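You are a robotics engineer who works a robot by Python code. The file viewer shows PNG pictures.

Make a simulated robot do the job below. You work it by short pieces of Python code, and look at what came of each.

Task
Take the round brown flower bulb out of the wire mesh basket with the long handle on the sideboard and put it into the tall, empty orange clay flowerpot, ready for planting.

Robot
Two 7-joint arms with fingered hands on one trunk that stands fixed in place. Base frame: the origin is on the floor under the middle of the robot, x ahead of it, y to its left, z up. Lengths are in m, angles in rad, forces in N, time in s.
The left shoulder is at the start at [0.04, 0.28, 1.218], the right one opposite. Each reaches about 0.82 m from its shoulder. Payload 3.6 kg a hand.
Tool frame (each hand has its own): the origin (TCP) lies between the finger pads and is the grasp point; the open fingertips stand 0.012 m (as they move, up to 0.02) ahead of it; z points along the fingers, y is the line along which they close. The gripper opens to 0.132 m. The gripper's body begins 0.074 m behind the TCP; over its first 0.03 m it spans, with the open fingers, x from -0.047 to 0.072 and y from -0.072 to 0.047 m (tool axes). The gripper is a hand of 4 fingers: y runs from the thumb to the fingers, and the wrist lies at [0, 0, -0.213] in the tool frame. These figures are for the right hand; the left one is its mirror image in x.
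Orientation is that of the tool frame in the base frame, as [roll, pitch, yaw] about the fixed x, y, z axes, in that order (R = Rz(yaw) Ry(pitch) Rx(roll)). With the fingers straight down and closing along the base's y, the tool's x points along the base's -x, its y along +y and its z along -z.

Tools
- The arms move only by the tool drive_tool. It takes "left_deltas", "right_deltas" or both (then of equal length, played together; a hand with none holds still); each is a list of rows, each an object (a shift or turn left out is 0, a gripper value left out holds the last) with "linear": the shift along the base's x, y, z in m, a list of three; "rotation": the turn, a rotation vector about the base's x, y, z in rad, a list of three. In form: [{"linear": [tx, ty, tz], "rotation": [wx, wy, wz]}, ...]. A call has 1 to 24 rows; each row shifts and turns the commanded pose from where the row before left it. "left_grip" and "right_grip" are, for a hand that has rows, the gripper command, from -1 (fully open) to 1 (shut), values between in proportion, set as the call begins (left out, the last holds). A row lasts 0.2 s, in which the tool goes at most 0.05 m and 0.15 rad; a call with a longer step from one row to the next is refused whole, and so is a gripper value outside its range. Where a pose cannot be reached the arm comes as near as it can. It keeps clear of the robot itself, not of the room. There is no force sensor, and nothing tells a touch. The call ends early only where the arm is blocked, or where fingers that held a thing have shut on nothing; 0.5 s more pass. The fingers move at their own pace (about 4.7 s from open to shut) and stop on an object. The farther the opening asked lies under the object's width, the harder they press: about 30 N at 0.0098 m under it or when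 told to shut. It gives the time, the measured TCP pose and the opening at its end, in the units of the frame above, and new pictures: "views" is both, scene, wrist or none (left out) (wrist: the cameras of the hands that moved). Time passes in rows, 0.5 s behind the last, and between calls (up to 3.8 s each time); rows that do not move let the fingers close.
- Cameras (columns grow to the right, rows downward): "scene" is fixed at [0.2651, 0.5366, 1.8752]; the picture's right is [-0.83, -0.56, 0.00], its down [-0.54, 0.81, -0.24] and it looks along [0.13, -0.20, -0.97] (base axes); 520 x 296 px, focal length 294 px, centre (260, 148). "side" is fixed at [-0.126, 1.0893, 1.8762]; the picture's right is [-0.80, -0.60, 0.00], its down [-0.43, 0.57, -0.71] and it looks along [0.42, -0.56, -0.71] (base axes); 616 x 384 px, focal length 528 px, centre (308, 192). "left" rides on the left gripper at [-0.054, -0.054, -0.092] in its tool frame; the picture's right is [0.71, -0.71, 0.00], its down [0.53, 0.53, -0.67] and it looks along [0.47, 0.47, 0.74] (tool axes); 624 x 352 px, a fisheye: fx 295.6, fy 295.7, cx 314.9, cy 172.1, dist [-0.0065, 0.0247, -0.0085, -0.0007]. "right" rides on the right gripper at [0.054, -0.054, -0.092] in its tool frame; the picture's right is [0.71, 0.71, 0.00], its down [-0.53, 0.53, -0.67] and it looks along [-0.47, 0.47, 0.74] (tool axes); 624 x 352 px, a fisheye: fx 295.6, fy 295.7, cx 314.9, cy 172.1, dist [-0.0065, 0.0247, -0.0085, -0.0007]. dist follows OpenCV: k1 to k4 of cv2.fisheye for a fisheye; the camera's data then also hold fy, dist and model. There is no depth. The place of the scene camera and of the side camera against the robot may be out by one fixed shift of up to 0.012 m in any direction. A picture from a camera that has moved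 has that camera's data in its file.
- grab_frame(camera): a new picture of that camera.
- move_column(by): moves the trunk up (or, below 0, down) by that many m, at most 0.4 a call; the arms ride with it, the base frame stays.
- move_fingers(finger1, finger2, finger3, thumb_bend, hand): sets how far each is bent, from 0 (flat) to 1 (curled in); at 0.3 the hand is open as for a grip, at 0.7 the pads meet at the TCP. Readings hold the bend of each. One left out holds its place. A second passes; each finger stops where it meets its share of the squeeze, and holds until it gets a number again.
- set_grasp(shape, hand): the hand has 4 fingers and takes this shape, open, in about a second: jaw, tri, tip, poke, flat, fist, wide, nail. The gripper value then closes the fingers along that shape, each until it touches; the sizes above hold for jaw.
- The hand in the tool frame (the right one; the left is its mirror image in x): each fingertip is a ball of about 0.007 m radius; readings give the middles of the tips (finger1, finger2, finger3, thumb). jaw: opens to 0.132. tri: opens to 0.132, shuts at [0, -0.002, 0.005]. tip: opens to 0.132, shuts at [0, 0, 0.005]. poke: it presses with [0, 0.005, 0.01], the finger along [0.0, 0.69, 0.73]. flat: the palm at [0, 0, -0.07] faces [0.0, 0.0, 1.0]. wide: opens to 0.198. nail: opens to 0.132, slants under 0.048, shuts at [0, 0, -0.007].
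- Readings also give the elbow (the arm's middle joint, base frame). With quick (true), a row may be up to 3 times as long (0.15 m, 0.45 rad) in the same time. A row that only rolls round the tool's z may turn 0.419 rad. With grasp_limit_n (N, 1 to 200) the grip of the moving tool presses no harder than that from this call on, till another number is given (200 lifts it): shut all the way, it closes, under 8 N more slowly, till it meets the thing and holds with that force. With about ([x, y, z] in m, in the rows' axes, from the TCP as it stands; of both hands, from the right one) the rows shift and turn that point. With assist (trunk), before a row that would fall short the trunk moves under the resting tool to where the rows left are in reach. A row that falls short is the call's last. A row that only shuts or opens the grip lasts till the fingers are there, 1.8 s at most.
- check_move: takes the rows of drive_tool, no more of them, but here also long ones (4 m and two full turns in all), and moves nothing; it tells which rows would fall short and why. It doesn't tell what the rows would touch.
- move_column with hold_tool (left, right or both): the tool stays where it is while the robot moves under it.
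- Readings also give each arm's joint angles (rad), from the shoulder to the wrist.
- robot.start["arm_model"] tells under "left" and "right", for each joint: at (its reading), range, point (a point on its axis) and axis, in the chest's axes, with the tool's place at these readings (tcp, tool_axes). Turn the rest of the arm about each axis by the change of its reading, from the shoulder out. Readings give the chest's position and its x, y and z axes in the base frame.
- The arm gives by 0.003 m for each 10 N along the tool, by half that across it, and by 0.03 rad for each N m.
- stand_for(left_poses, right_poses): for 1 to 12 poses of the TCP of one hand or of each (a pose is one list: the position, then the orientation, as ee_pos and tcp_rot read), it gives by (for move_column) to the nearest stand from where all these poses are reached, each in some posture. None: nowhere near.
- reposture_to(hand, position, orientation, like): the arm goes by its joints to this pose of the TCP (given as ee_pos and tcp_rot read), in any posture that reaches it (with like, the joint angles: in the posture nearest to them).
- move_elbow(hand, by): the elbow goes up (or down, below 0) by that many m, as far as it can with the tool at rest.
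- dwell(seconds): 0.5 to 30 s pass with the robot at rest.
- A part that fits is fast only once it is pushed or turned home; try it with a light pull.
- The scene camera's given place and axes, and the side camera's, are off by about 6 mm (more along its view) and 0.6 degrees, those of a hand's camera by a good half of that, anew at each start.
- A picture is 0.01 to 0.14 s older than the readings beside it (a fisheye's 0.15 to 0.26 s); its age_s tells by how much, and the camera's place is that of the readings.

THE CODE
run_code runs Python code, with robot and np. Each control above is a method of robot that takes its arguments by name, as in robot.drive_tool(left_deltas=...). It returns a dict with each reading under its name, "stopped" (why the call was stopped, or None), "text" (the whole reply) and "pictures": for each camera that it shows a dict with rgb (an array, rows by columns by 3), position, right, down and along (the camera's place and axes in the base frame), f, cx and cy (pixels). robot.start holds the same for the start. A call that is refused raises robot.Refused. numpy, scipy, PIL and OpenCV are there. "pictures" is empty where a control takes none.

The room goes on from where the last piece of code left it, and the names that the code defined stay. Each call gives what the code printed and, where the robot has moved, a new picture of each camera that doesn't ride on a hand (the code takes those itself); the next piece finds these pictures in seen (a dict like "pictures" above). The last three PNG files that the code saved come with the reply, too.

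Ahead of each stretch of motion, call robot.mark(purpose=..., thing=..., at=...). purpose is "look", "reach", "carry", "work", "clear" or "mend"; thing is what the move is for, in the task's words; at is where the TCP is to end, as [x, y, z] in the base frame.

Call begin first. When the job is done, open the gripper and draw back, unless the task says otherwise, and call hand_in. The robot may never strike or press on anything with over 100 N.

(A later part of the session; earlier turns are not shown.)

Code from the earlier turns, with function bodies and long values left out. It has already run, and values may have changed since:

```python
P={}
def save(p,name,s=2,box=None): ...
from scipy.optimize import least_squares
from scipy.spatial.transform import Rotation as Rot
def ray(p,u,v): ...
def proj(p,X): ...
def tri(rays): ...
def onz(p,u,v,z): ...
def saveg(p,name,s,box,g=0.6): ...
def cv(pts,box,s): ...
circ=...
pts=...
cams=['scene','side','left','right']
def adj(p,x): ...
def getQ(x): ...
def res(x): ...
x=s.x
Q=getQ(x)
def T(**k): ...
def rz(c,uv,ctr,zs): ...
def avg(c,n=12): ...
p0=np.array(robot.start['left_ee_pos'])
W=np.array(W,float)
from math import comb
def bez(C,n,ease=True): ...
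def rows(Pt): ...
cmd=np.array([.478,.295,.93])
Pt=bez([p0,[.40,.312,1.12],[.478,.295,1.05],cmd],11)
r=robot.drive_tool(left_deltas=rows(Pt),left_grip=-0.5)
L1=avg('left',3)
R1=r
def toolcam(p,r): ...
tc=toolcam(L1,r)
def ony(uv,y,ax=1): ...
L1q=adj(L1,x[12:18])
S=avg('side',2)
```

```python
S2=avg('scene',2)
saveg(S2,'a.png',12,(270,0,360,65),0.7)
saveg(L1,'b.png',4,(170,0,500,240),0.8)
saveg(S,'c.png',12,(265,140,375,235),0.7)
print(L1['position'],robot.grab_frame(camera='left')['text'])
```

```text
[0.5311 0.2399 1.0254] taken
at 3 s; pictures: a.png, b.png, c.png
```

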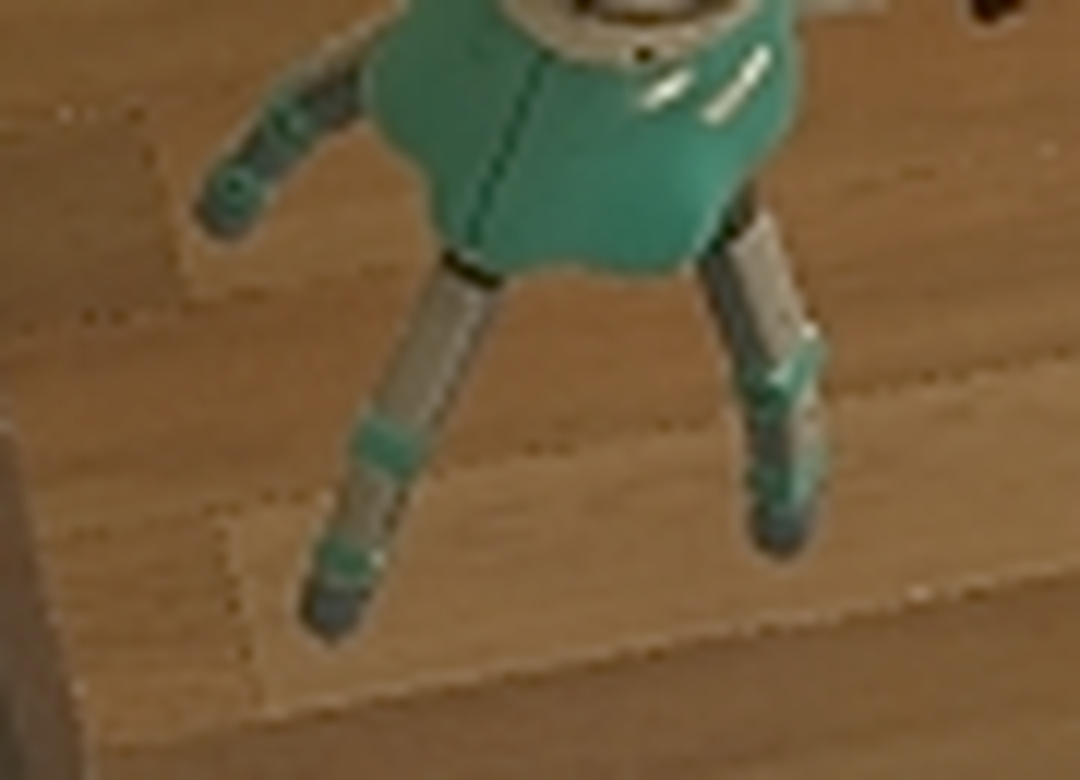

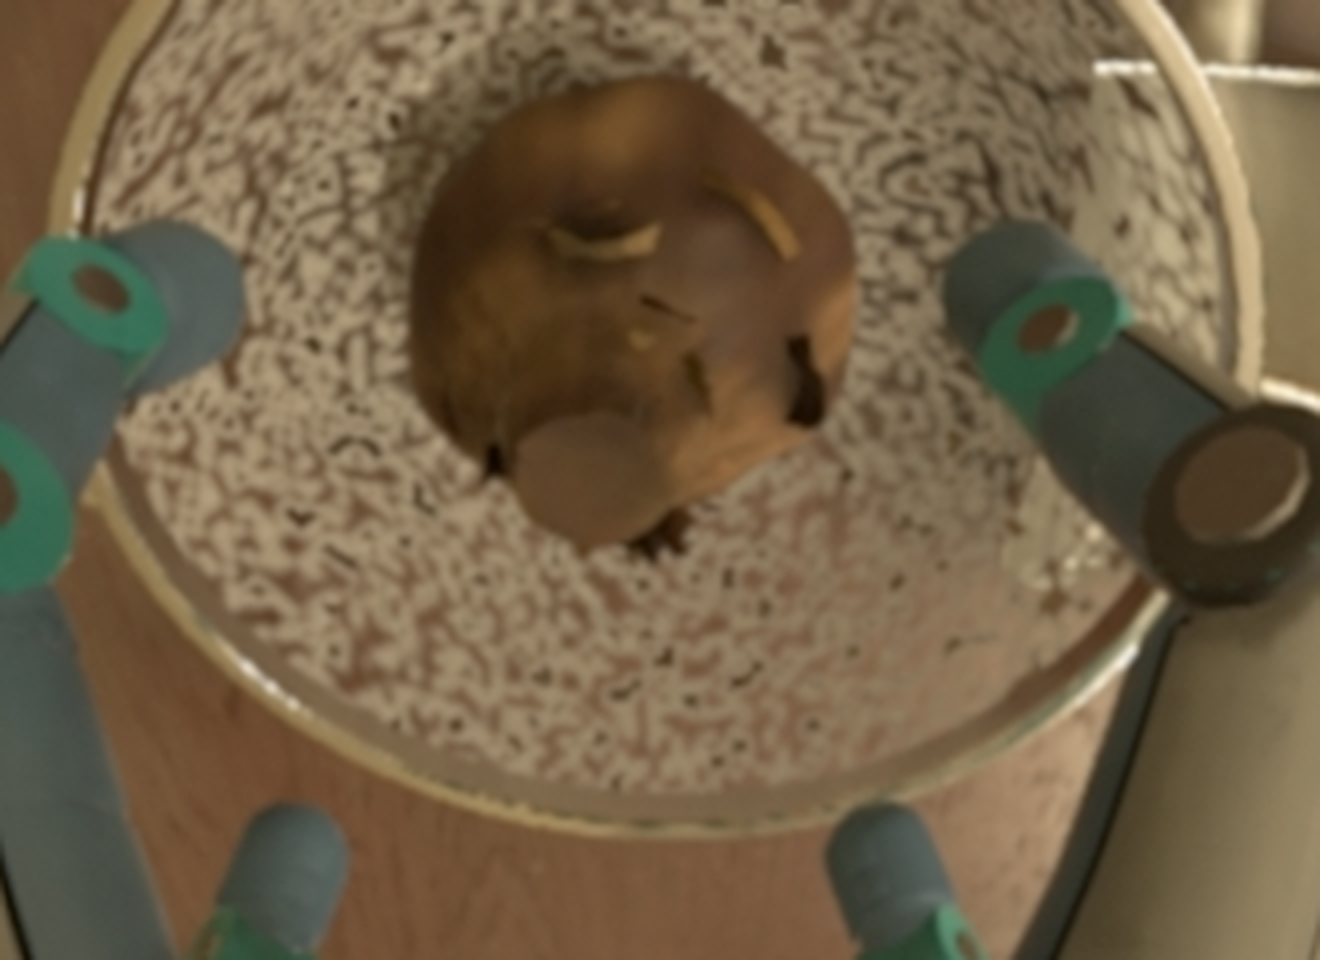

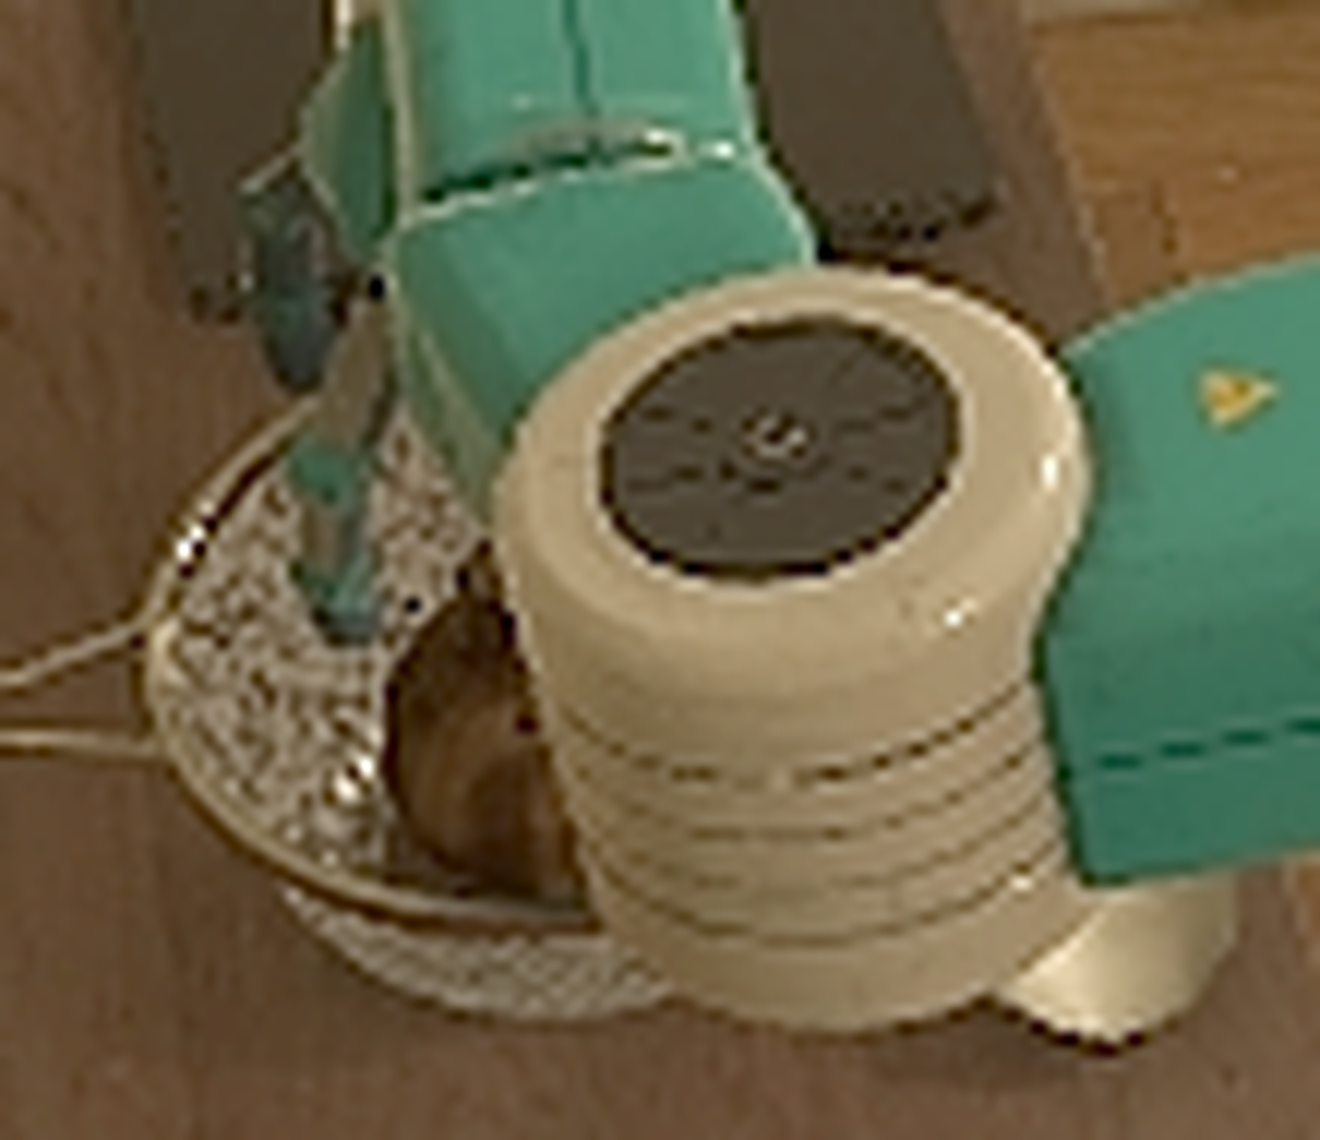

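```python
def tipsw(r,h):
    return np.array(r[h+'_ee_pos'])+np.array(r[h+'_fingertips'])@Rot.from_euler('xyz',r[h+'_tcp_rot']).as_matrix().T
P['L1']=L1
tr=tipsw(robot.start,'right');tl0=tipsw(robot.start,'left');tl1=tipsw(R1,'left')
known=[('side',tr[0],(345+68.3,69.8)),('side',tr[1],(345+26.8,73.8)),('side',tr[2],(345+17.7,51.8)),('side',tr[3],(345+56.9,48.7)),
('scene',tr[0],(270+780/12,525/12)),('scene',tr[1],(270+332/12,607/12)),('scene',tr[2],(270+226/12,211/12)),
('side',tl1[0],(265+298/12,140+358/12)),('side',tl1[1],(265+348/12,140+610/12)),('side',tl0[2],(1166/3,474/3)),('scene',tl0[0],(175+86.8,85+41.0)),
('L1',tl1[0],(170+170/4,295/4)),('L1',tl1[1],(170+294/4,856/4)),('L1',tl1[2],(170+881/4,856/4)),('L1',tl1[3],(170+1017/4,292/4)),
('left',tl0[0],(356/2,95/2)),('left',tl0[1],(455/2,457/2)),('left',tl0[2],(812/2,456/2)),('left',tl0[3],(915/2,96/2)),
('right',tr[3],(339/2,94/2)),('right',tr[2],(444/2,459/2)),('right',tr[1],(805/2,461/2)),('right',tr[0],(908/2,95/2)),
('right',tl0[0],(470+288/6,120+927/6)),('right',tl0[3],(470+597/6,120+565/6)),('right',tl0[1],(470+628/6,120+855/6))]
circ['sieve']['L1']=cv([(68,205),(92,100),(145,10),(130,545),(230,662),(400,778),(550,818),(720,830),(900,802),(1060,718),(1150,620),(1250,330),(1230,170),(1155,20)],(170,0),4)
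circ['saucer']['scene']=np.array([(268,243),(276,225),(292,220),(310,228),(317.5,246),(310,263),(294,270),(276,262)],float)
pts['hend']['L1']=(52,107.5)
pts['neck']={'side':(288+390/20,175+247/20),'right':(355+575/14,100+805/14),'L1':(170+590/4,478/4),'scene':(230+350/24,110+335/24)}
pts['scoop']={'right':(320+388/8,40+462/8),'L1':(170+1095/4,68/4)}
del pts['cord']
def getQ(x):
    Q={}
    for i,c in enumerate(cams):
        d=x[6*i:6*i+6].copy()
        if i<2:d[:3]+=x[24:27]
        Q[c]=adj(P[c],d)
    Q['L1']=adj(L1,x[12:18])
    return Q
def res(x,verb=False):
    Q=getQ(x);r=[]
    for i in range(4):
        s=1 if i<2 else .55
        r+=list(x[6*i:6*i+3]/(.004*s))+list(x[6*i+3:6*i+6]/(.007*s))
    r+=list(x[24:27]/.005)
    for j,(n,d) in enumerate(circ.items()):
        C=x[27+4*j:30+4*j];R=x[30+4*j];N=np.r_[x[-2:],1] if n=='sieve' else np.array([0,0,1.])
        for c,uv in d.items():
            e=[]
            for u,v in uv:
                o,dd=ray(Q[c],u,v);t=(C-o)@N/(dd@N)
                e.append((np.linalg.norm(o+t*dd-C)-R)/t*Q[c]['f']/(1.5 if c=='L1' else .8))
            r+=e
            if verb:print(n,c,np.round(e,1))
    for j,(n,d) in enumerate(pts.items()):
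        X=x[39+3*j:42+3*j]
        for c,uv in d.items():
            e=(proj(Q[c],X)[0]-uv);r+=list(e/(1.5 if c=='L1' else .8))
            if verb:print(n,c,e.round(1))
    for c,X,uv in known:
        e=proj(Q[c],X)[0]-uv;r+=list(e/np.hypot(.5,.0012*Q[c]['f']/np.linalg.norm(X-Q[c]['position'])))
        if verb:print('tip',c,e.round(1))
    return np.array(r)
Q['L1']=L1q
x0=np.concatenate([x[:39]]+[tri([ray(Q[c],*uv) for c,uv in d.items()])[0] for d in pts.values()]+[[0,0]])
s=least_squares(res,x0,loss='soft_l1',x_scale=0.005);x=s.x;Q=getQ(x)
res(x,True)
print(s.cost,x[:24].reshape(4,6),x[24:27]);print(x[27:39].reshape(3,4));print(dict(zip(pts,x[39:-2].reshape(-1,3))),x[-2:])
```

```text
sieve scene [-0.3  0.1  0.1  0.4  0.1 -0.6 -0.3  0.4  0.4  0.3 -0.3]
sieve side [-0.5 -0.9 -0.9 -1.1  0.1  0.3  0.  -0.7 -0.5 -0.1  0.2  1.3]
sieve right [ 0.1  0.   0.2  0.4  0.  -0.5  0.3 -0.6 -0.8 -0.3 -0.6 -0.2  0.2  0.3
  0.2  0. ]
sieve L1 [-0.2  0.8  0.   1.   0.3  1.  -0.9 -0.8  1.1  1.5  0.  -0.6 -0.  -0.1]
pot side [ 0.2  0.9  0.9  0.6  0.3 -0.4 -1.  -0.3 -0.4  0.7  0.8  0.  -0.3 -0.4]
pot scene [-0.4  0.1  0.4  0.7 -0.1  0.2  0.3  0.6  0.6  0.3  0.3 -0.  -0.1 -0.3]
pot right [-0.3 -0.   0.  -0.6 -0.4  0.7  0.3 -0.9 -0. ]
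pot left [-1.   0.6 -0.1 -0.5  0.1  0.1 -1. ]
saucer side [-0.4  0.4  0.1 -0.1  0.1 -1.4  0.5  0.4  0.1 -0.2 -0.  -0.9]
saucer left [ 0.1 -0.2  0.3  0.6 -0.5 -1.4 -0.9 -0.4  0.5  0.7 -0.5 -1.4]
saucer right [-0.3  2.1  1.5 -0.  -0.   0.3  1.4  0.2  0.4 -0.1]
saucer scene [ 0.5  0.7 -0.9 -0.5  0.7  0.1 -0.1 -0.6]
hend scene [ 0.  -0.1]
hend side [0.1 0.3]
hend right [-1.1 -0.5]
hend L1 [-0.4  1.2]
bookc scene [-0.1  0.3]
bookc side [ 0.1 -0.2]
bookc right [-0.1 -0. ]
lsw scene [0.2 0. ]
lsw side [-0.2 -0. ]
pencil scene [-0.4  0.5]
pencil side [ 0.1 -0.2]
pencil right [-0.1 -0.1]
estop scene [ 0.1 -0. ]
estop side [-0.  0.]
tcorner side [0.4 0.6]
tcorner right [-0.2  0.3]
neck side [ 0.1 -0.1]
neck right [0.  0.3]
neck L1 [-0.1 -0.3]
neck scene [0.8 0.6]
scoop right [0.1 0. ]
scoop L1 [ 0.  -0.2]
tip side [-0.7  0.2]
tip side [ 0.3 -0.2]
tip side [0.1 0.1]
tip side [ 0.1 -0. ]
tip scene [-0.5 -0.4]
tip scene [ 0.2 -0.4]
tip scene [0.3 0. ]
tip side [ 0.6 -0.2]
tip side [ 0.2 -0. ]
tip side [-0.1  1.4]
tip scene [ 1.1 -0. ]
tip L1 [-2.2 -1.4]
tip L1 [-0.1 -0.1]
tip L1 [1.1 0.4]
tip L1 [-0.3  0.9]
tip left [-2.2  1. ]
tip left [-1.1 -0.3]
tip left [0.1 0.9]
tip left [-1.3  2. ]
tip right [-3.1 -0.8]
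tip right [-0.4 -0.3]
tip right [-0.7 -2.5]
tip right [-2.   2.3]
tip right [ 0.4 -0.5]
tip right [0.  0.6]
tip right [ 0.3 -0.2]
36.011375431302326 [[-0.0005 -0.0021  0.0025  0.0038  0.0065 -0.0038]
 [-0.0001 -0.0005 -0.004   0.0013 -0.0078  0.0012]
 [ 0.0036 -0.002   0.0018  0.0015 -0.0031  0.0016]
 [-0.0019 -0.0005  0.0004 -0.001   0.0009  0.0064]] [-0.0009 -0.0051 -0.0012]
[[0.4724 0.2884 0.882  0.0873]
 [0.364  0.6311 0.9426 0.0724]
 [0.1189 0.5409 0.8291 0.0823]]
{'hend': array([0.6375, 0.4543, 0.8569]), 'bookc': array([0.7577, 0.0928, 0.8135]), 'lsw': array([ 0.9448, -0.0112,  0.8222]), 'pencil': array([ 0.7347, -0.1578,  0.8083]), 'estop': array([ 0.18  , -0.0544,  0.2382]), 'tcorner': array([ 0.7851, -0.2612,  0.799 ]), 'neck': array([0.4769, 0.2938, 0.8967]), 'scoop': array([0.4536, 0.2023, 0.8421])} [0.0748 0.0875]
at 3 s; pictures: none, as the robot has not moved
```

```python
edges=[('back','scene',(527/3,280/3)),('back','scene',(605/3,800/3)),('back','side',(662/3,700/3)),('back','side',(676/3,1100/3)),('back','right',(600/2,417/2)),('back','right',(1150/2,401/2)),('back','left',(240/2,70/2)),('back','L1',(125/2,60/2)),('back','L1',(222/2,310/2)),
      ('front','scene',(820/3,140/3)),('front','scene',(960/3,720/3)),('front','side',(1170/3,810/3)),('front','side',(1275/3,1140/3)),('front','right',(620/2,67/2)),('front','right',(1100/2,127/2)),('front','left',(738/2,100/2)),('front','left',(700/2,460/2)),('front','L1',(1048/2,20/2))]
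for z in(.79,.795,.80,.805): print(z,np.array([onz(Q[c],*uv,z)[:2].sum() for n,c,uv in edges]).round(3))
sils={'right':cv([(500,200),(380,220),(270,290),(205,420),(215,560),(285,680),(620,235),(730,320),(755,480),(745,620)],(355,100),14),
'side':cv([(270,735),(205,650),(182,560),(195,440),(250,350),(560,750),(660,690),(695,460),(640,370)],(288,175),20),
'scene':cv([(200,400),(215,530),(235,640),(290,690),(430,692),(550,640),(650,550),(690,460),(675,350),(600,260),(260,300)],(230,110),24),
'L1':cv([(225,770),(165,640),(165,460),(210,320),(330,200),(450,155),(590,130),(700,170),(810,275),(920,390),(940,490),(915,670)],(250,0),7)}
def f(c): return np.concatenate([np.linalg.norm(np.cross(c[:3]-Q[k]['position'],np.array([ray(Q[k],*uv)[1] for uv in U])),axis=1)-c[3] for k,U in sils.items()])
sb=least_squares(f,[.475,.29,.83,.037]);print(sb.x,sb.fun*1000)
bc=sb.x[:3];nk=x[39:-2].reshape(-1,3)[list(pts).index('neck')];print(nk-bc)
for k in('L1','scene'):
    o=[]
    for uv in sils[k]:
        oo,d=ray(Q[k],*uv);X=oo+d*((bc-oo)@d)-bc;o.append([np.degrees(np.arctan2(X[1],X[0])),np.hypot(*X[:2])*1000,X[2]*1000])
    print(k,np.array(o).round(0).T)
pot=x[31:33].copy()
print('floor',np.array([ (onz(Q['scene'],*uv,.805)[:2]-pot) for uv in cv([(378,480),(550,303),(550,655),(440,340),(430,600),(680,380),(680,590)],(180,192),14)]))
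zs=np.arange(.89,.945,.01)
for uv in cv([(530,182),(520,245),(500,288)],(205,240),10): print('inner',rz('side',uv,pot,zs))
tc=toolcam(Q['L1'],R1)
for w in(.006,.008):
  print(w,'f1 now pip,dip',ony((327,243),-w),ony((391,145),-w),'start',ony((338,245),-w),ony((352,120),-w))
  print(w,'th now pip,dip',ony((960,240),-w,0),ony((863,164),-w,0),'start',ony((931,243),-w,0),ony((918,120),-w,0))
```

```text
0.79 [1.117 1.115 1.113 1.112 1.123 1.126 1.125 1.123 1.123 0.519 0.516 0.518
 0.516 0.526 0.527 0.522 0.515 0.511]
0.795 [1.115 1.113 1.112 1.111 1.115 1.118 1.12  1.116 1.115 0.52  0.517 0.52
 0.518 0.525 0.525 0.523 0.516 0.516]
0.8 [1.114 1.112 1.112 1.11  1.107 1.11  1.114 1.108 1.108 0.521 0.519 0.522
 0.52  0.523 0.524 0.524 0.518 0.522]
0.805 [1.112 1.111 1.111 1.11  1.099 1.102 1.109 1.101 1.1   0.523 0.52  0.524
 0.522 0.521 0.522 0.526 0.519 0.528]
[0.4723 0.2883 0.8402 0.0372] [-0.1979 -0.2313  0.5536  0.3718 -0.5386 -0.9126 -0.3357  1.057  -2.5355
  0.071  -0.7115 -0.6823 -1.0153 -0.7191 -0.69   -3.9596 -1.2567 -2.0898
 -2.8966 -1.1999 -1.9213  4.7006  5.5663  0.016  -2.7489 -0.2701  2.5003
  3.1004  1.5358 -2.6979  1.6042  0.8072 -0.3457  0.5246  0.5971  0.1228
  1.7856  0.8091 -1.5592  1.4726  1.153   1.1663]
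[0.0046 0.0055 0.0565]
L1 [[  77.   57.   32.   12.  -12.  -31.  -51.  -67.  -89. -110. -123. -148.]
 [  36.   37.   37.   38.   37.   36.   38.   37.   36.   39.   38.   36.]
 [  15.    9.    2.   -3.   -7.   -8.   -8.   -6.   -3.    3.    6.   13.]]
scene [[  23.   54.   77.   93.  123.  156. -170. -149. -125. -100.   -6.]
 [  36.   35.   41.   42.   36.   33.   37.   40.   40.   38.   33.]
 [   5.   -1.   -6.   -8.  -10.   -8.   -5.   -1.    4.    9.    9.]]
floor [[ 0.0348  0.0254]
 [ 0.0239 -0.0338]
 [-0.0256  0.036 ]
 [ 0.0418 -0.011 ]
 [ 0.007   0.0418]
 [-0.0144 -0.0365]
 [-0.0436  0.0054]]
inner [0.1078 0.0999 0.0921 0.0843 0.0766 0.0688]
inner [0.0895 0.0818 0.0742 0.0666 0.0589 0.0514]
inner [0.0775 0.07   0.0624 0.0548 0.0473 0.0397]
0.006 f1 now pip,dip [-0.0588 -0.006  -0.0392] [-0.0602 -0.006  -0.012 ] start [-0.0575 -0.006  -0.0383] [-0.0676 -0.006  -0.013 ]
0.006 th now pip,dip [-0.006  -0.0603 -0.0397] [-0.006  -0.0559 -0.0127] start [-0.006  -0.0571 -0.0371] [-0.006  -0.0675 -0.012 ]
0.008 f1 now pip,dip [-0.0587 -0.008  -0.0414] [-0.0601 -0.008  -0.0153] start [-0.0575 -0.008  -0.0406] [-0.0672 -0.008  -0.0163]
0.008 th now pip,dip [-0.008  -0.0601 -0.0419] [-0.008  -0.0559 -0.0159] start [-0.008  -0.057  -0.0394] [-0.008  -0.067  -0.0153]
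at 3 s; pictures: none, as the robot has not moved
```

```python
ax=np.array([.078,.092,1]);ax/=np.linalg.norm(ax)
def rh(c,uv,hs):
    o,d=ray(Q[c],*uv);out=[]
    for h in hs:
        C=nk-ax*h;t=(C-o)@ax/(d@ax);out.append(np.linalg.norm(o+t*d-C))
    return np.array(out)
hs=np.arange(0,.075,.005);print(hs)
bs={'rL':('right',cv([(270,290),(205,420),(215,560),(285,680),(350,735),(420,770),(470,785),(500,830),(560,865)],(355,100),14)),
'rR':('right',cv([(730,320),(755,480),(745,620),(715,690),(675,745),(665,800),(635,845),(580,865)],(355,100),14)),
'sL':('side',cv([(205,650),(182,560),(195,440),(250,350),(305,305),(308,255),(340,205),(400,190)],(288,175),20)),
'sR':('side',cv([(695,460),(640,370),(580,315),(520,265),(480,235),(450,200),(400,190)],(288,175),20))}
for nm,(c,U) in bs.items():
    t=np.linspace(0,len(U)-1,80);U=np.stack([np.interp(t,np.arange(len(U)),U[:,k]) for k in(0,1)],1)
    print(nm,np.min([rh(c,uv,hs) for uv in U],0))
Rr=avg('right',10);saveg(Rr,'a.png',7,(325,80,475,260),0.6)
```

```text
[0.    0.005 0.01  0.015 0.02  0.025 0.03  0.035 0.04  0.045 0.05  0.055
 0.06  0.065 0.07 ]
rL [0.008  0.0106 0.0119 0.0141 0.0176 0.0218 0.0256 0.029  0.0316 0.0334
 0.0346 0.0357 0.0358 0.0354 0.0343]
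rR [0.0098 0.0129 0.0147 0.0174 0.021  0.0246 0.0275 0.0295 0.0309 0.0324
 0.0338 0.0345 0.0352 0.0358 0.0365]
sL [0.0094 0.012  0.0129 0.0145 0.0172 0.0208 0.0247 0.0285 0.0312 0.0333
 0.0343 0.0354 0.0353 0.0352 0.035 ]
sR [0.0096 0.0122 0.0146 0.0173 0.02   0.0226 0.0251 0.0276 0.03   0.0323
 0.0336 0.035  0.0364 0.0379 0.0398]
at 3 s; pictures: a.png
```

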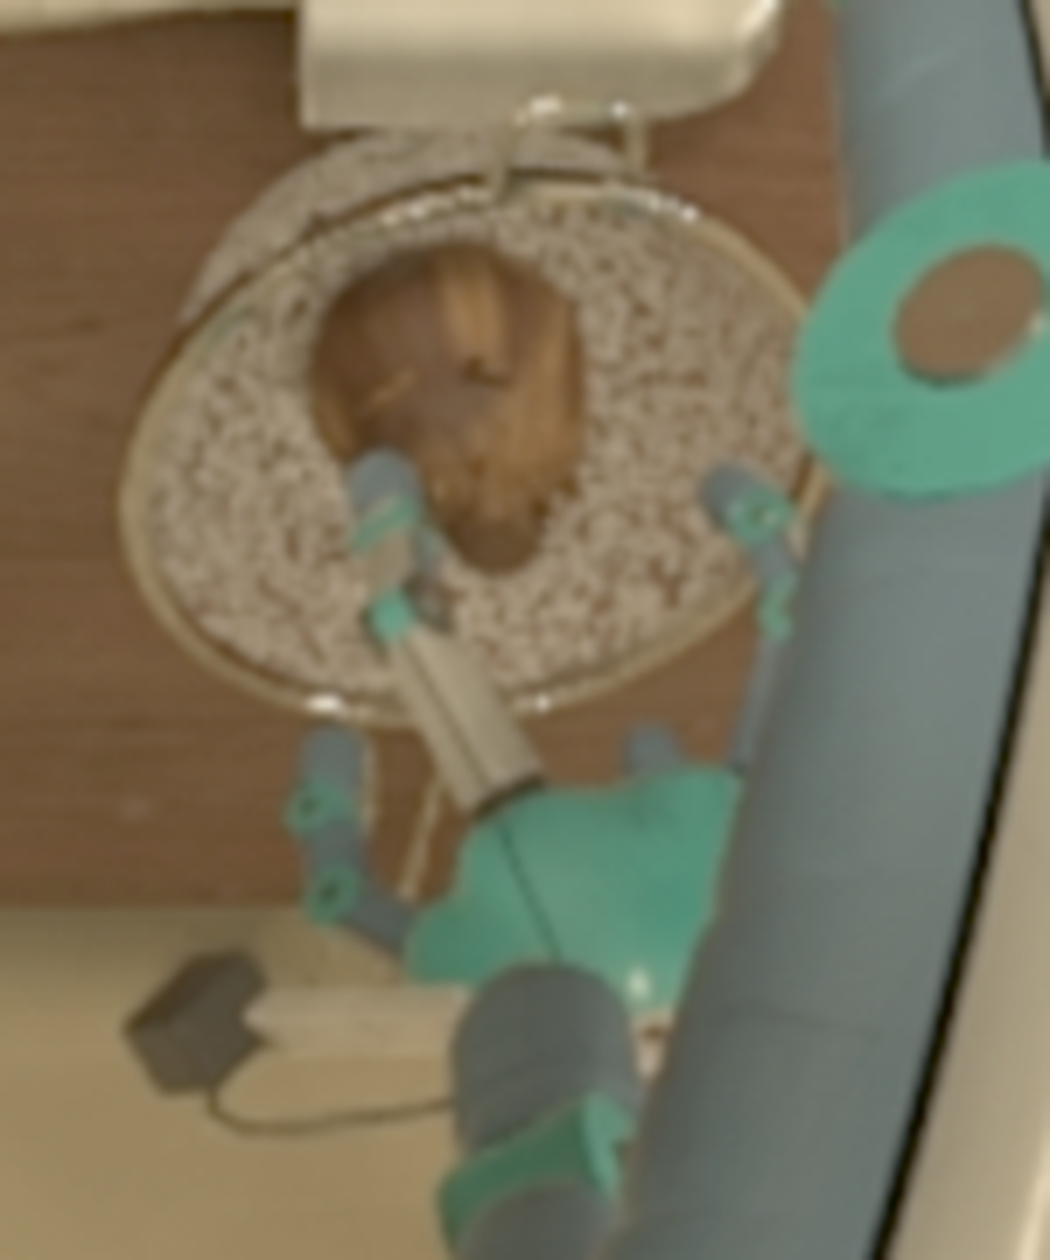

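```python
tilt=np.cross([0,0,1],ax);tilt*=np.arcsin(np.linalg.norm(tilt))/np.linalg.norm(tilt)
G=nk-ax*0.005;print(G,tilt)
def rows2(Pt,rv):
    d=np.diff(Pt,axis=0);w=np.linalg.norm(d,axis=1);w/=w.sum()
    return [{'linear':[float(v) for v in a],'rotation':[float(v) for v in rv*b]} for a,b in zip(d,w)]
robot.mark(purpose='reach',thing='round brown flower bulb',at=[float(v) for v in G])
r=robot.drive_tool(left_deltas=rows2(bez([R1['left_ee_pos'],G],6),tilt),left_grip=0.2,grasp_limit_n=15)
print(r['text']);R2=r
L2=avg('left',3);saveg(L2,'left.png',2,None,.8)
Rr=avg('right',6);saveg(Rr,'a.png',7,(325,80,475,260),0.6)
L2q=adj(L2,x[12:18]);print('neck px2',proj(L2q,nk)*2,proj(L2q,tipsw(r,'left'))*2)
```

```text
[0.4765 0.2933 0.8918] [-0.0916  0.0776  0.    ]
time: 4.9
left_ee_pos: [0.4761, 0.2928, 0.8894]
left_tcp_rot: [-3.048, -0.082, 3.137]
left_finger_gap: 0.0497
left_shape: jaw
left_bend: [0.56, 0.56, 0.56, 0.54]
left_fingertips: [[-0.0296, 0.0007, 0.0054], [0.0003, 0.0308, 0.0039], [0.03, -0.0001, 0.0057], [-0.0006, -0.0325, 0.0049]]
left_joint angles: [0.965, 0.965, -1.018, 1.564, -1.703, 1.487, -0.84]
left_elbow: [0.2622, 0.4877, 1.133]
right_ee_pos: [0.4174, 0.0386, 1.1776]
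right_tcp_rot: [3.141, -0.001, 3.14]
right_finger_gap: 0.1322
right_shape: jaw
right_bend: [0.3, 0.3, 0.3, 0.3]
right_fingertips: [[0.0714, 0.0001, 0.0051], [0.0005, 0.0719, 0.0054], [-0.072, 0.001, 0.0045], [0.0, -0.073, 0.0051]]
right_joint angles: [1.784, 0.293, -0.976, 1.295, 1.682, -1.895, -0.157]
right_elbow: [0.3419, -0.2258, 1.2959]
left joints allow a turn about the tool's z of: [2.094, -3.84]
trunk travel left (down, up): [-0.484, 0.191]
chest position: [0.0033, 0.0005, 1.2053]
chest axes: [[0.9999, -0.0002, -0.0141], [0.0002, 1.0, 0.0], [0.0141, 0.0, 0.9999]]
neck px2 [[634.0278 358.9142]] [[528.1674 237.9684]
 [545.5549 392.2241]
 [722.2587 385.3065]
 [752.307  227.9213]]
at 5 s; pictures: scene, side, left.png, a.png
```

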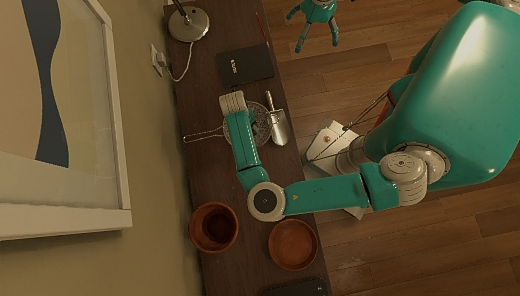

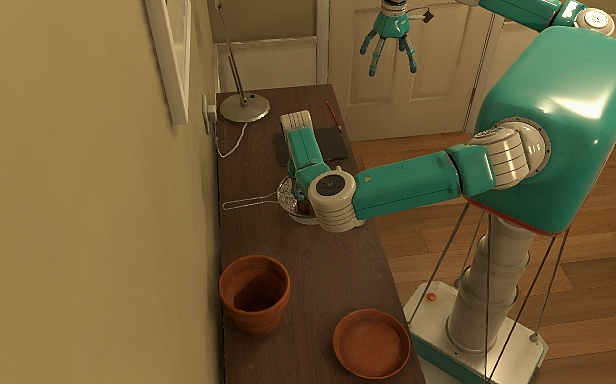

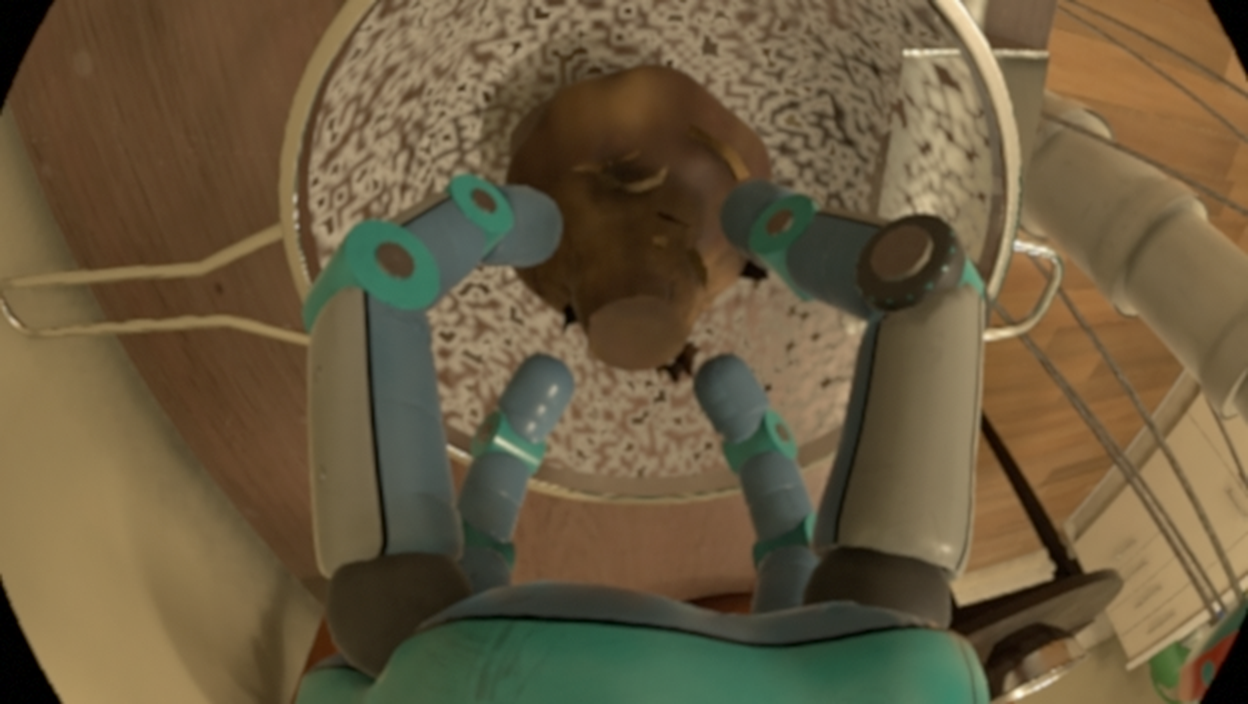

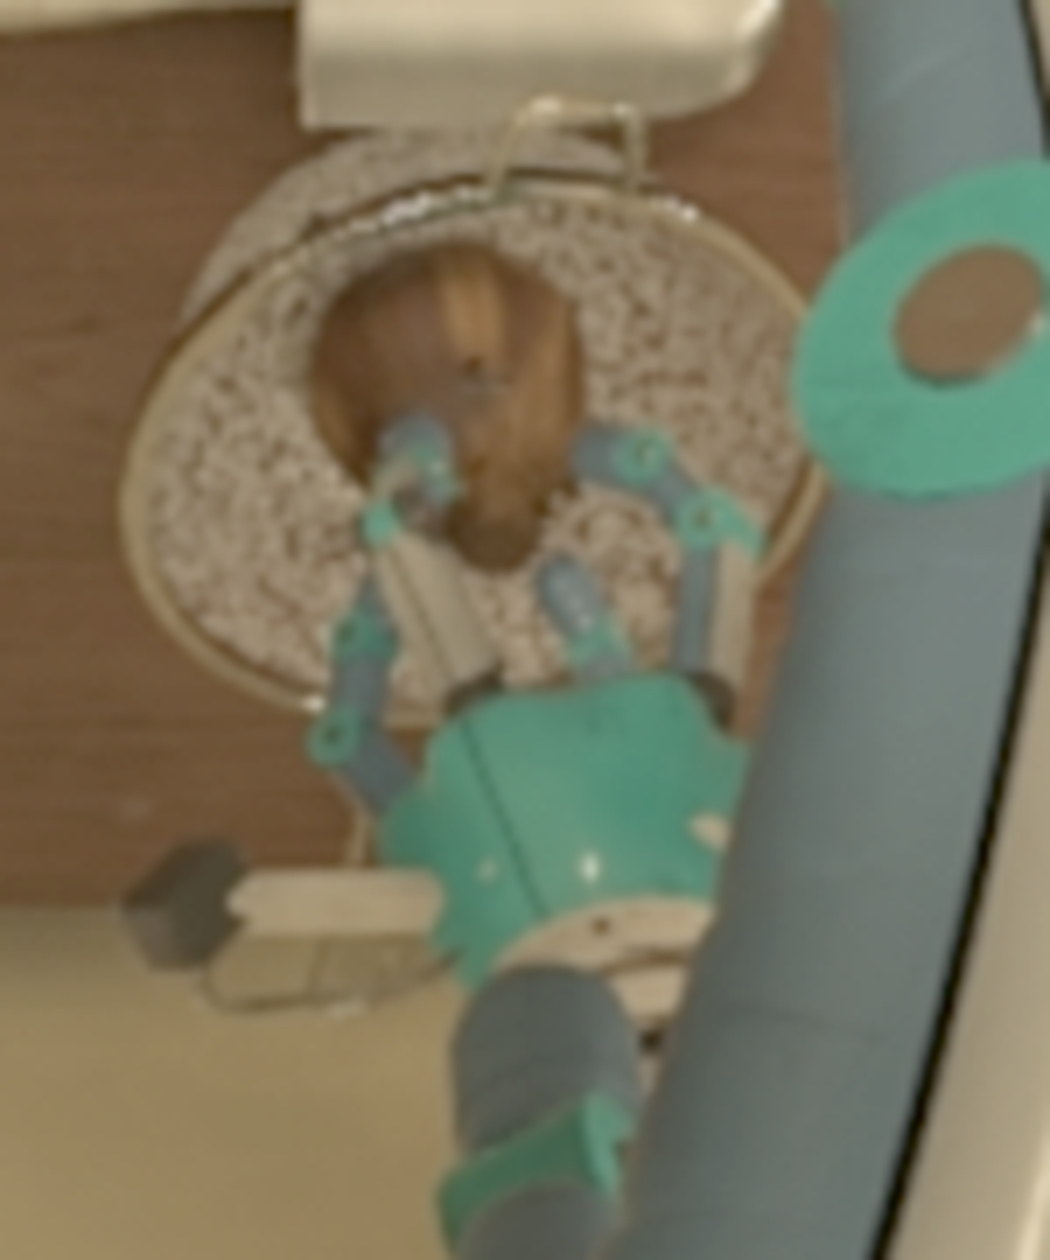

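```python
print(toolcam(L2,R2)['position'],toolcam(L1,R1)['position'],toolcam(P['left'],robot.start)['position'])
print(toolcam(L2,R2)['along'],toolcam(L1,R1)['along'])
print(proj(tc,np.array(R2['left_fingertips']))*2)
n2=tri([ray(Q['side'],*pts['neck']['side']),ray(Q['right'],*pts['neck']['right']),ray(Q['L1'],*pts['neck']['L1']),ray(L2q,637/2,333/2)]);print(n2)
o,d=ray(tc,637/2,333/2)
for z in(0,-.003,-.005,-.008):print(o+d*(z-o[2])/d[2])
Rq=adj(Rr,x[18:24])
print((proj(Rq,tipsw(R2,'left'))-(325,80))*7,(proj(Rq,nk)-(325,80))*7)
saveg(L2,'a.png',7,(240,20,400,215),0.55)
```

```text
[-0.0547 -0.0544 -0.0919] [-0.0532 -0.0532 -0.0928] [-0.0537 -0.0546 -0.0924]
[0.4721 0.4723 0.7443] [0.4725 0.472  0.7443]
[[527.2054 227.9851]
 [545.1782 384.6038]
 [722.7935 376.8803]
 [752.0999 216.7842]]
(array([0.4774, 0.293 , 0.8949]), [np.float64(0.0005), np.float64(0.0015), np.float64(0.0019), np.float64(0.0034)])
[0.0018 0.0014 0.    ]
[-0.     -0.0004 -0.003 ]
[-0.0013 -0.0016 -0.005 ]
[-0.0031 -0.0034 -0.008 ]
[[391.472  566.0537]
 [554.3811 571.8579]
 [588.8152 442.968 ]
 [410.7057 437.9147]] [[497.4517 545.2735]]
at 5 s; pictures: a.png
```

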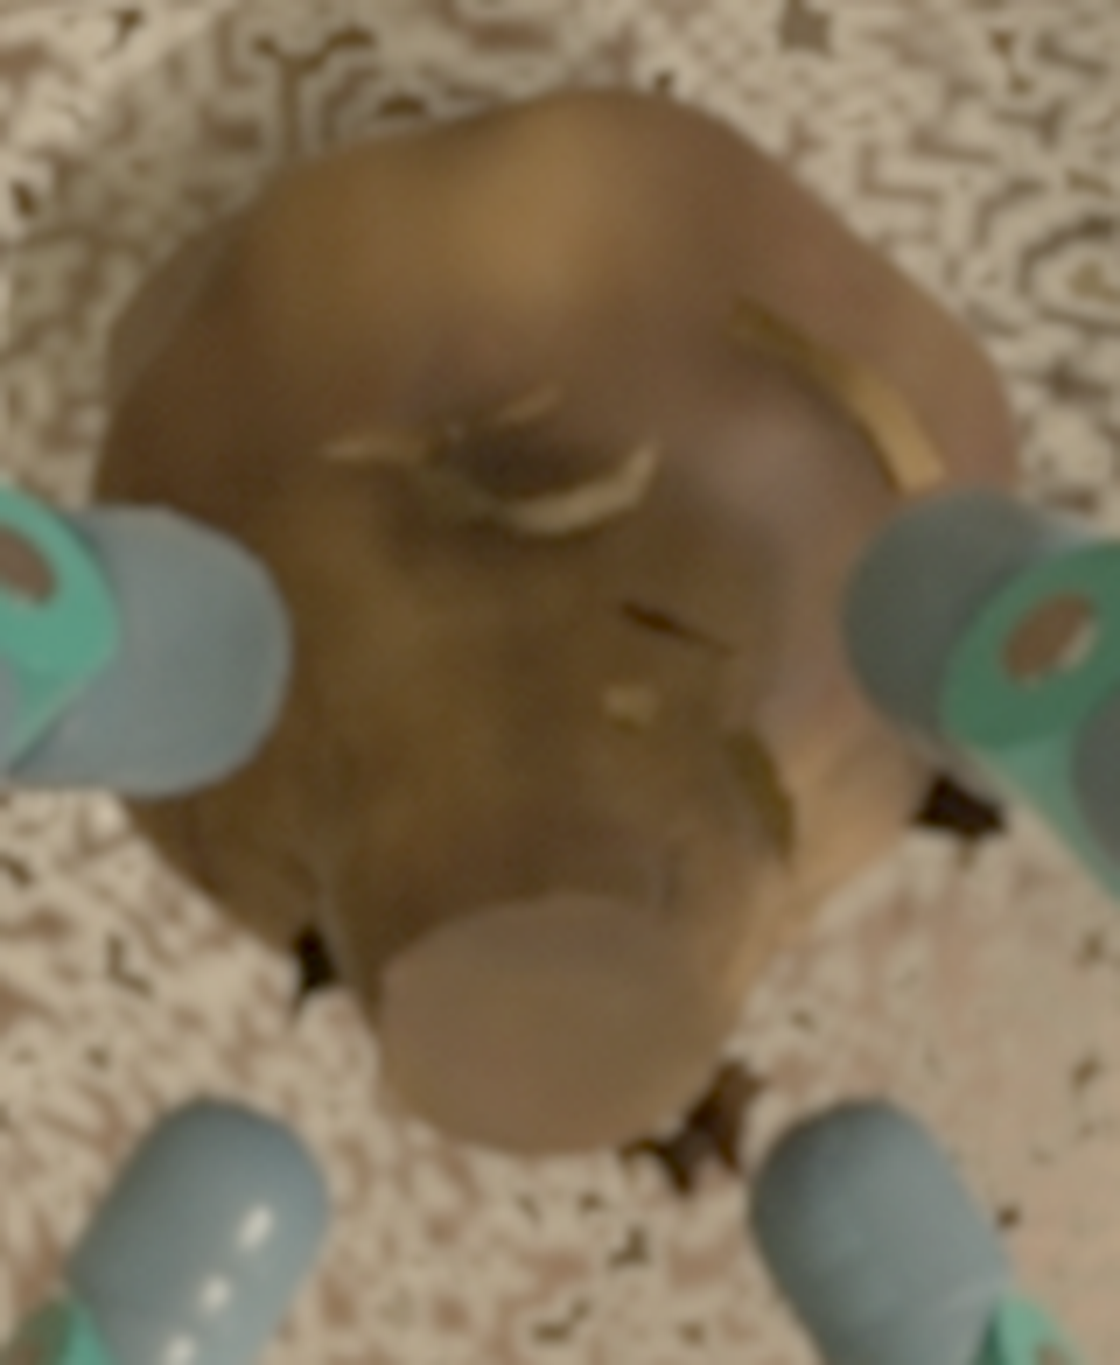

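```python
r=robot.drive_tool(left_deltas=[{'linear':[0,0,0]}],left_grip=1,grasp_limit_n=15)
def brief(r):
    for k in('time','stopped','left_ee_pos','left_tcp_rot','left_finger_gap','left_bend','left_fingertips','left_elbow'):print(k,r[k])
brief(r);R3=r
L3=avg('left',3);saveg(L3,'left.png',2,None,.8)
Rr=avg('right',6);saveg(Rr,'a.png',7,(325,80,475,260),0.6)
```

```text
time 6.7
stopped None
left_ee_pos [0.4764, 0.293, 0.8898]
left_tcp_rot [-3.052, -0.081, 3.137]
left_finger_gap 0.0205
left_bend [0.64, 0.65, 0.65, 0.64]
left_fingertips [[-0.017, 0.0004, 0.0038], [-0.0003, 0.0156, 0.0049], [0.0155, 0.0003, 0.0051], [0.0001, -0.0158, 0.0054]]
left_elbow [0.2621, 0.4856, 1.1345]
at 7 s; pictures: scene, side, left.png, a.png
```

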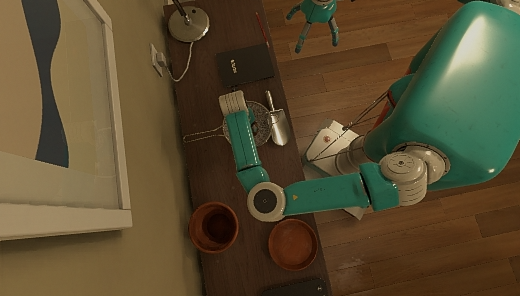

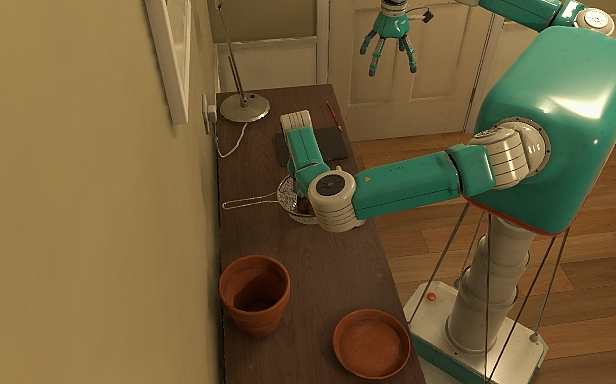

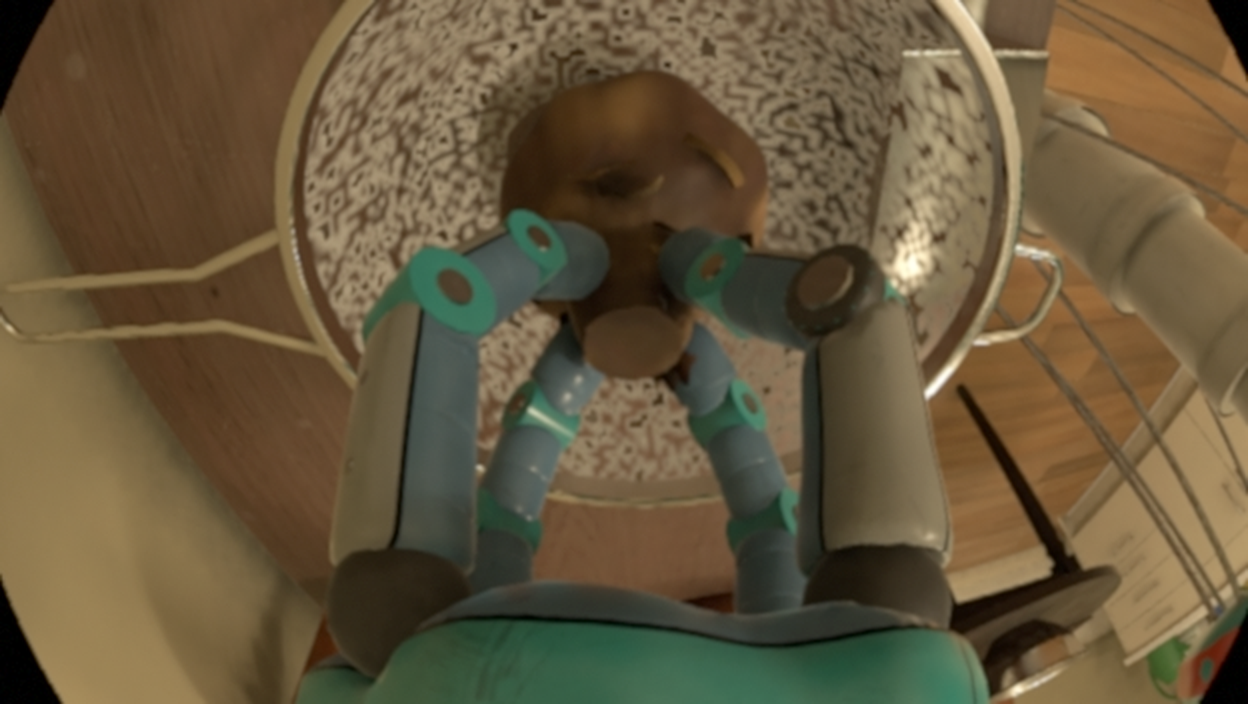

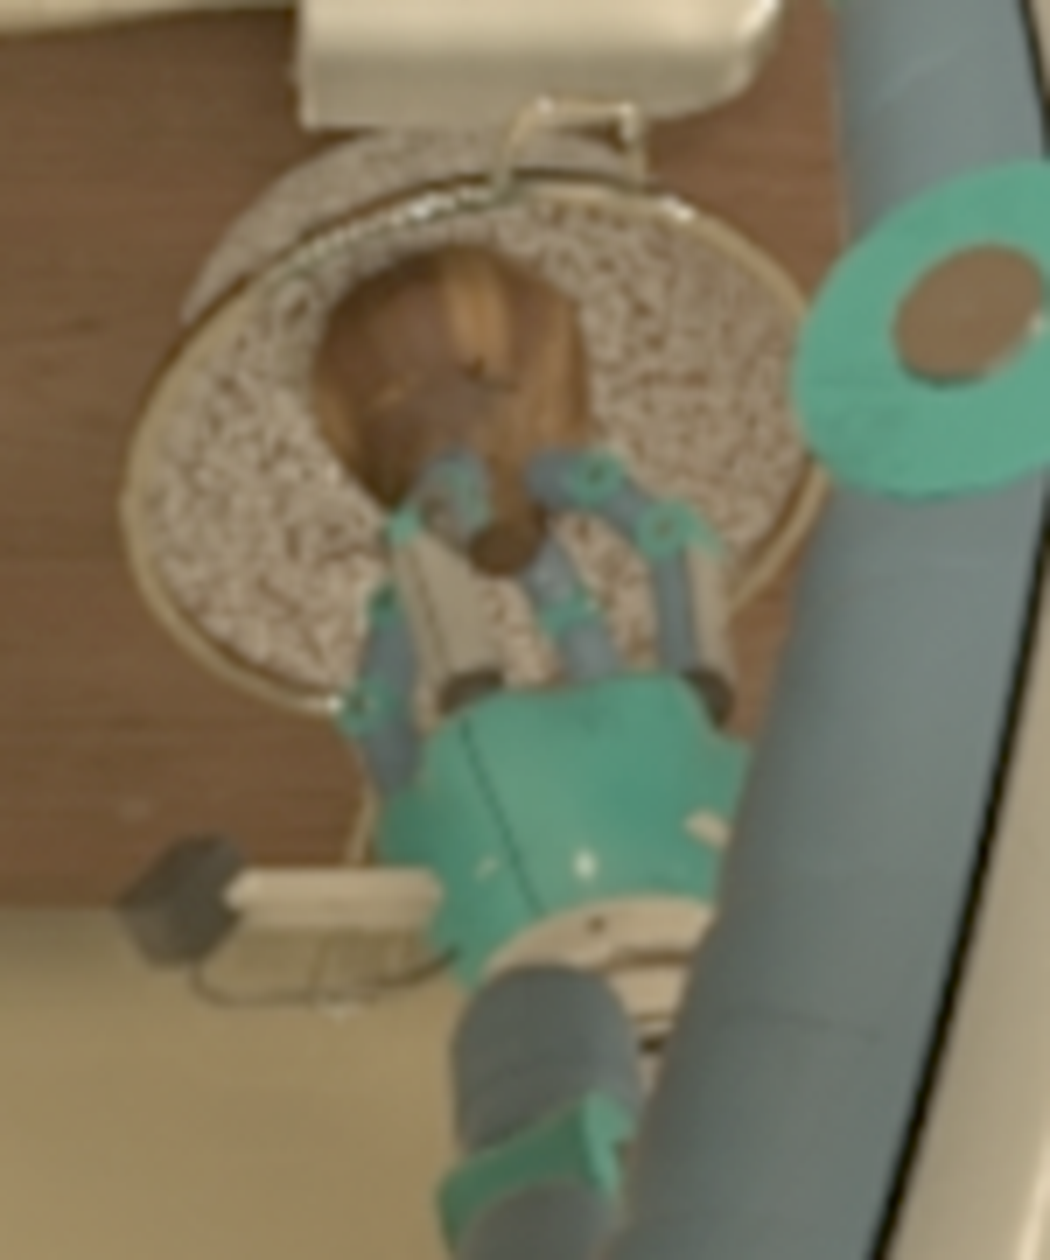

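```python
robot.mark(purpose='carry',thing='round brown flower bulb',at=[.364,.631,.895])
dz=[.003,.005,.007,.009,.010,.008,.003]
Pt=np.array([[0,0,z] for z in np.r_[0,np.cumsum(dz)]])
r=robot.drive_tool(left_deltas=rows2(Pt,-tilt))
brief(r);R4=r
L4=avg('left',3);saveg(L4,'left.png',2,None,.8)
Rr=avg('right',6);saveg(Rr,'a.png',7,(325,80,475,260),0.6)
```

```text
time 8.5
stopped None
left_ee_pos [0.4759, 0.2956, 0.9356]
left_tcp_rot [3.141, 0.002, -3.14]
left_finger_gap 0.0207
left_bend [0.64, 0.65, 0.65, 0.64]
left_fingertips [[-0.0159, 0.0, 0.0047], [-0.0003, 0.0156, 0.0049], [0.0155, 0.0003, 0.0051], [0.0001, -0.0158, 0.0054]]
left_elbow [0.2624, 0.4917, 1.1616]
at 9 s; pictures: scene, side, left.png, a.png
```

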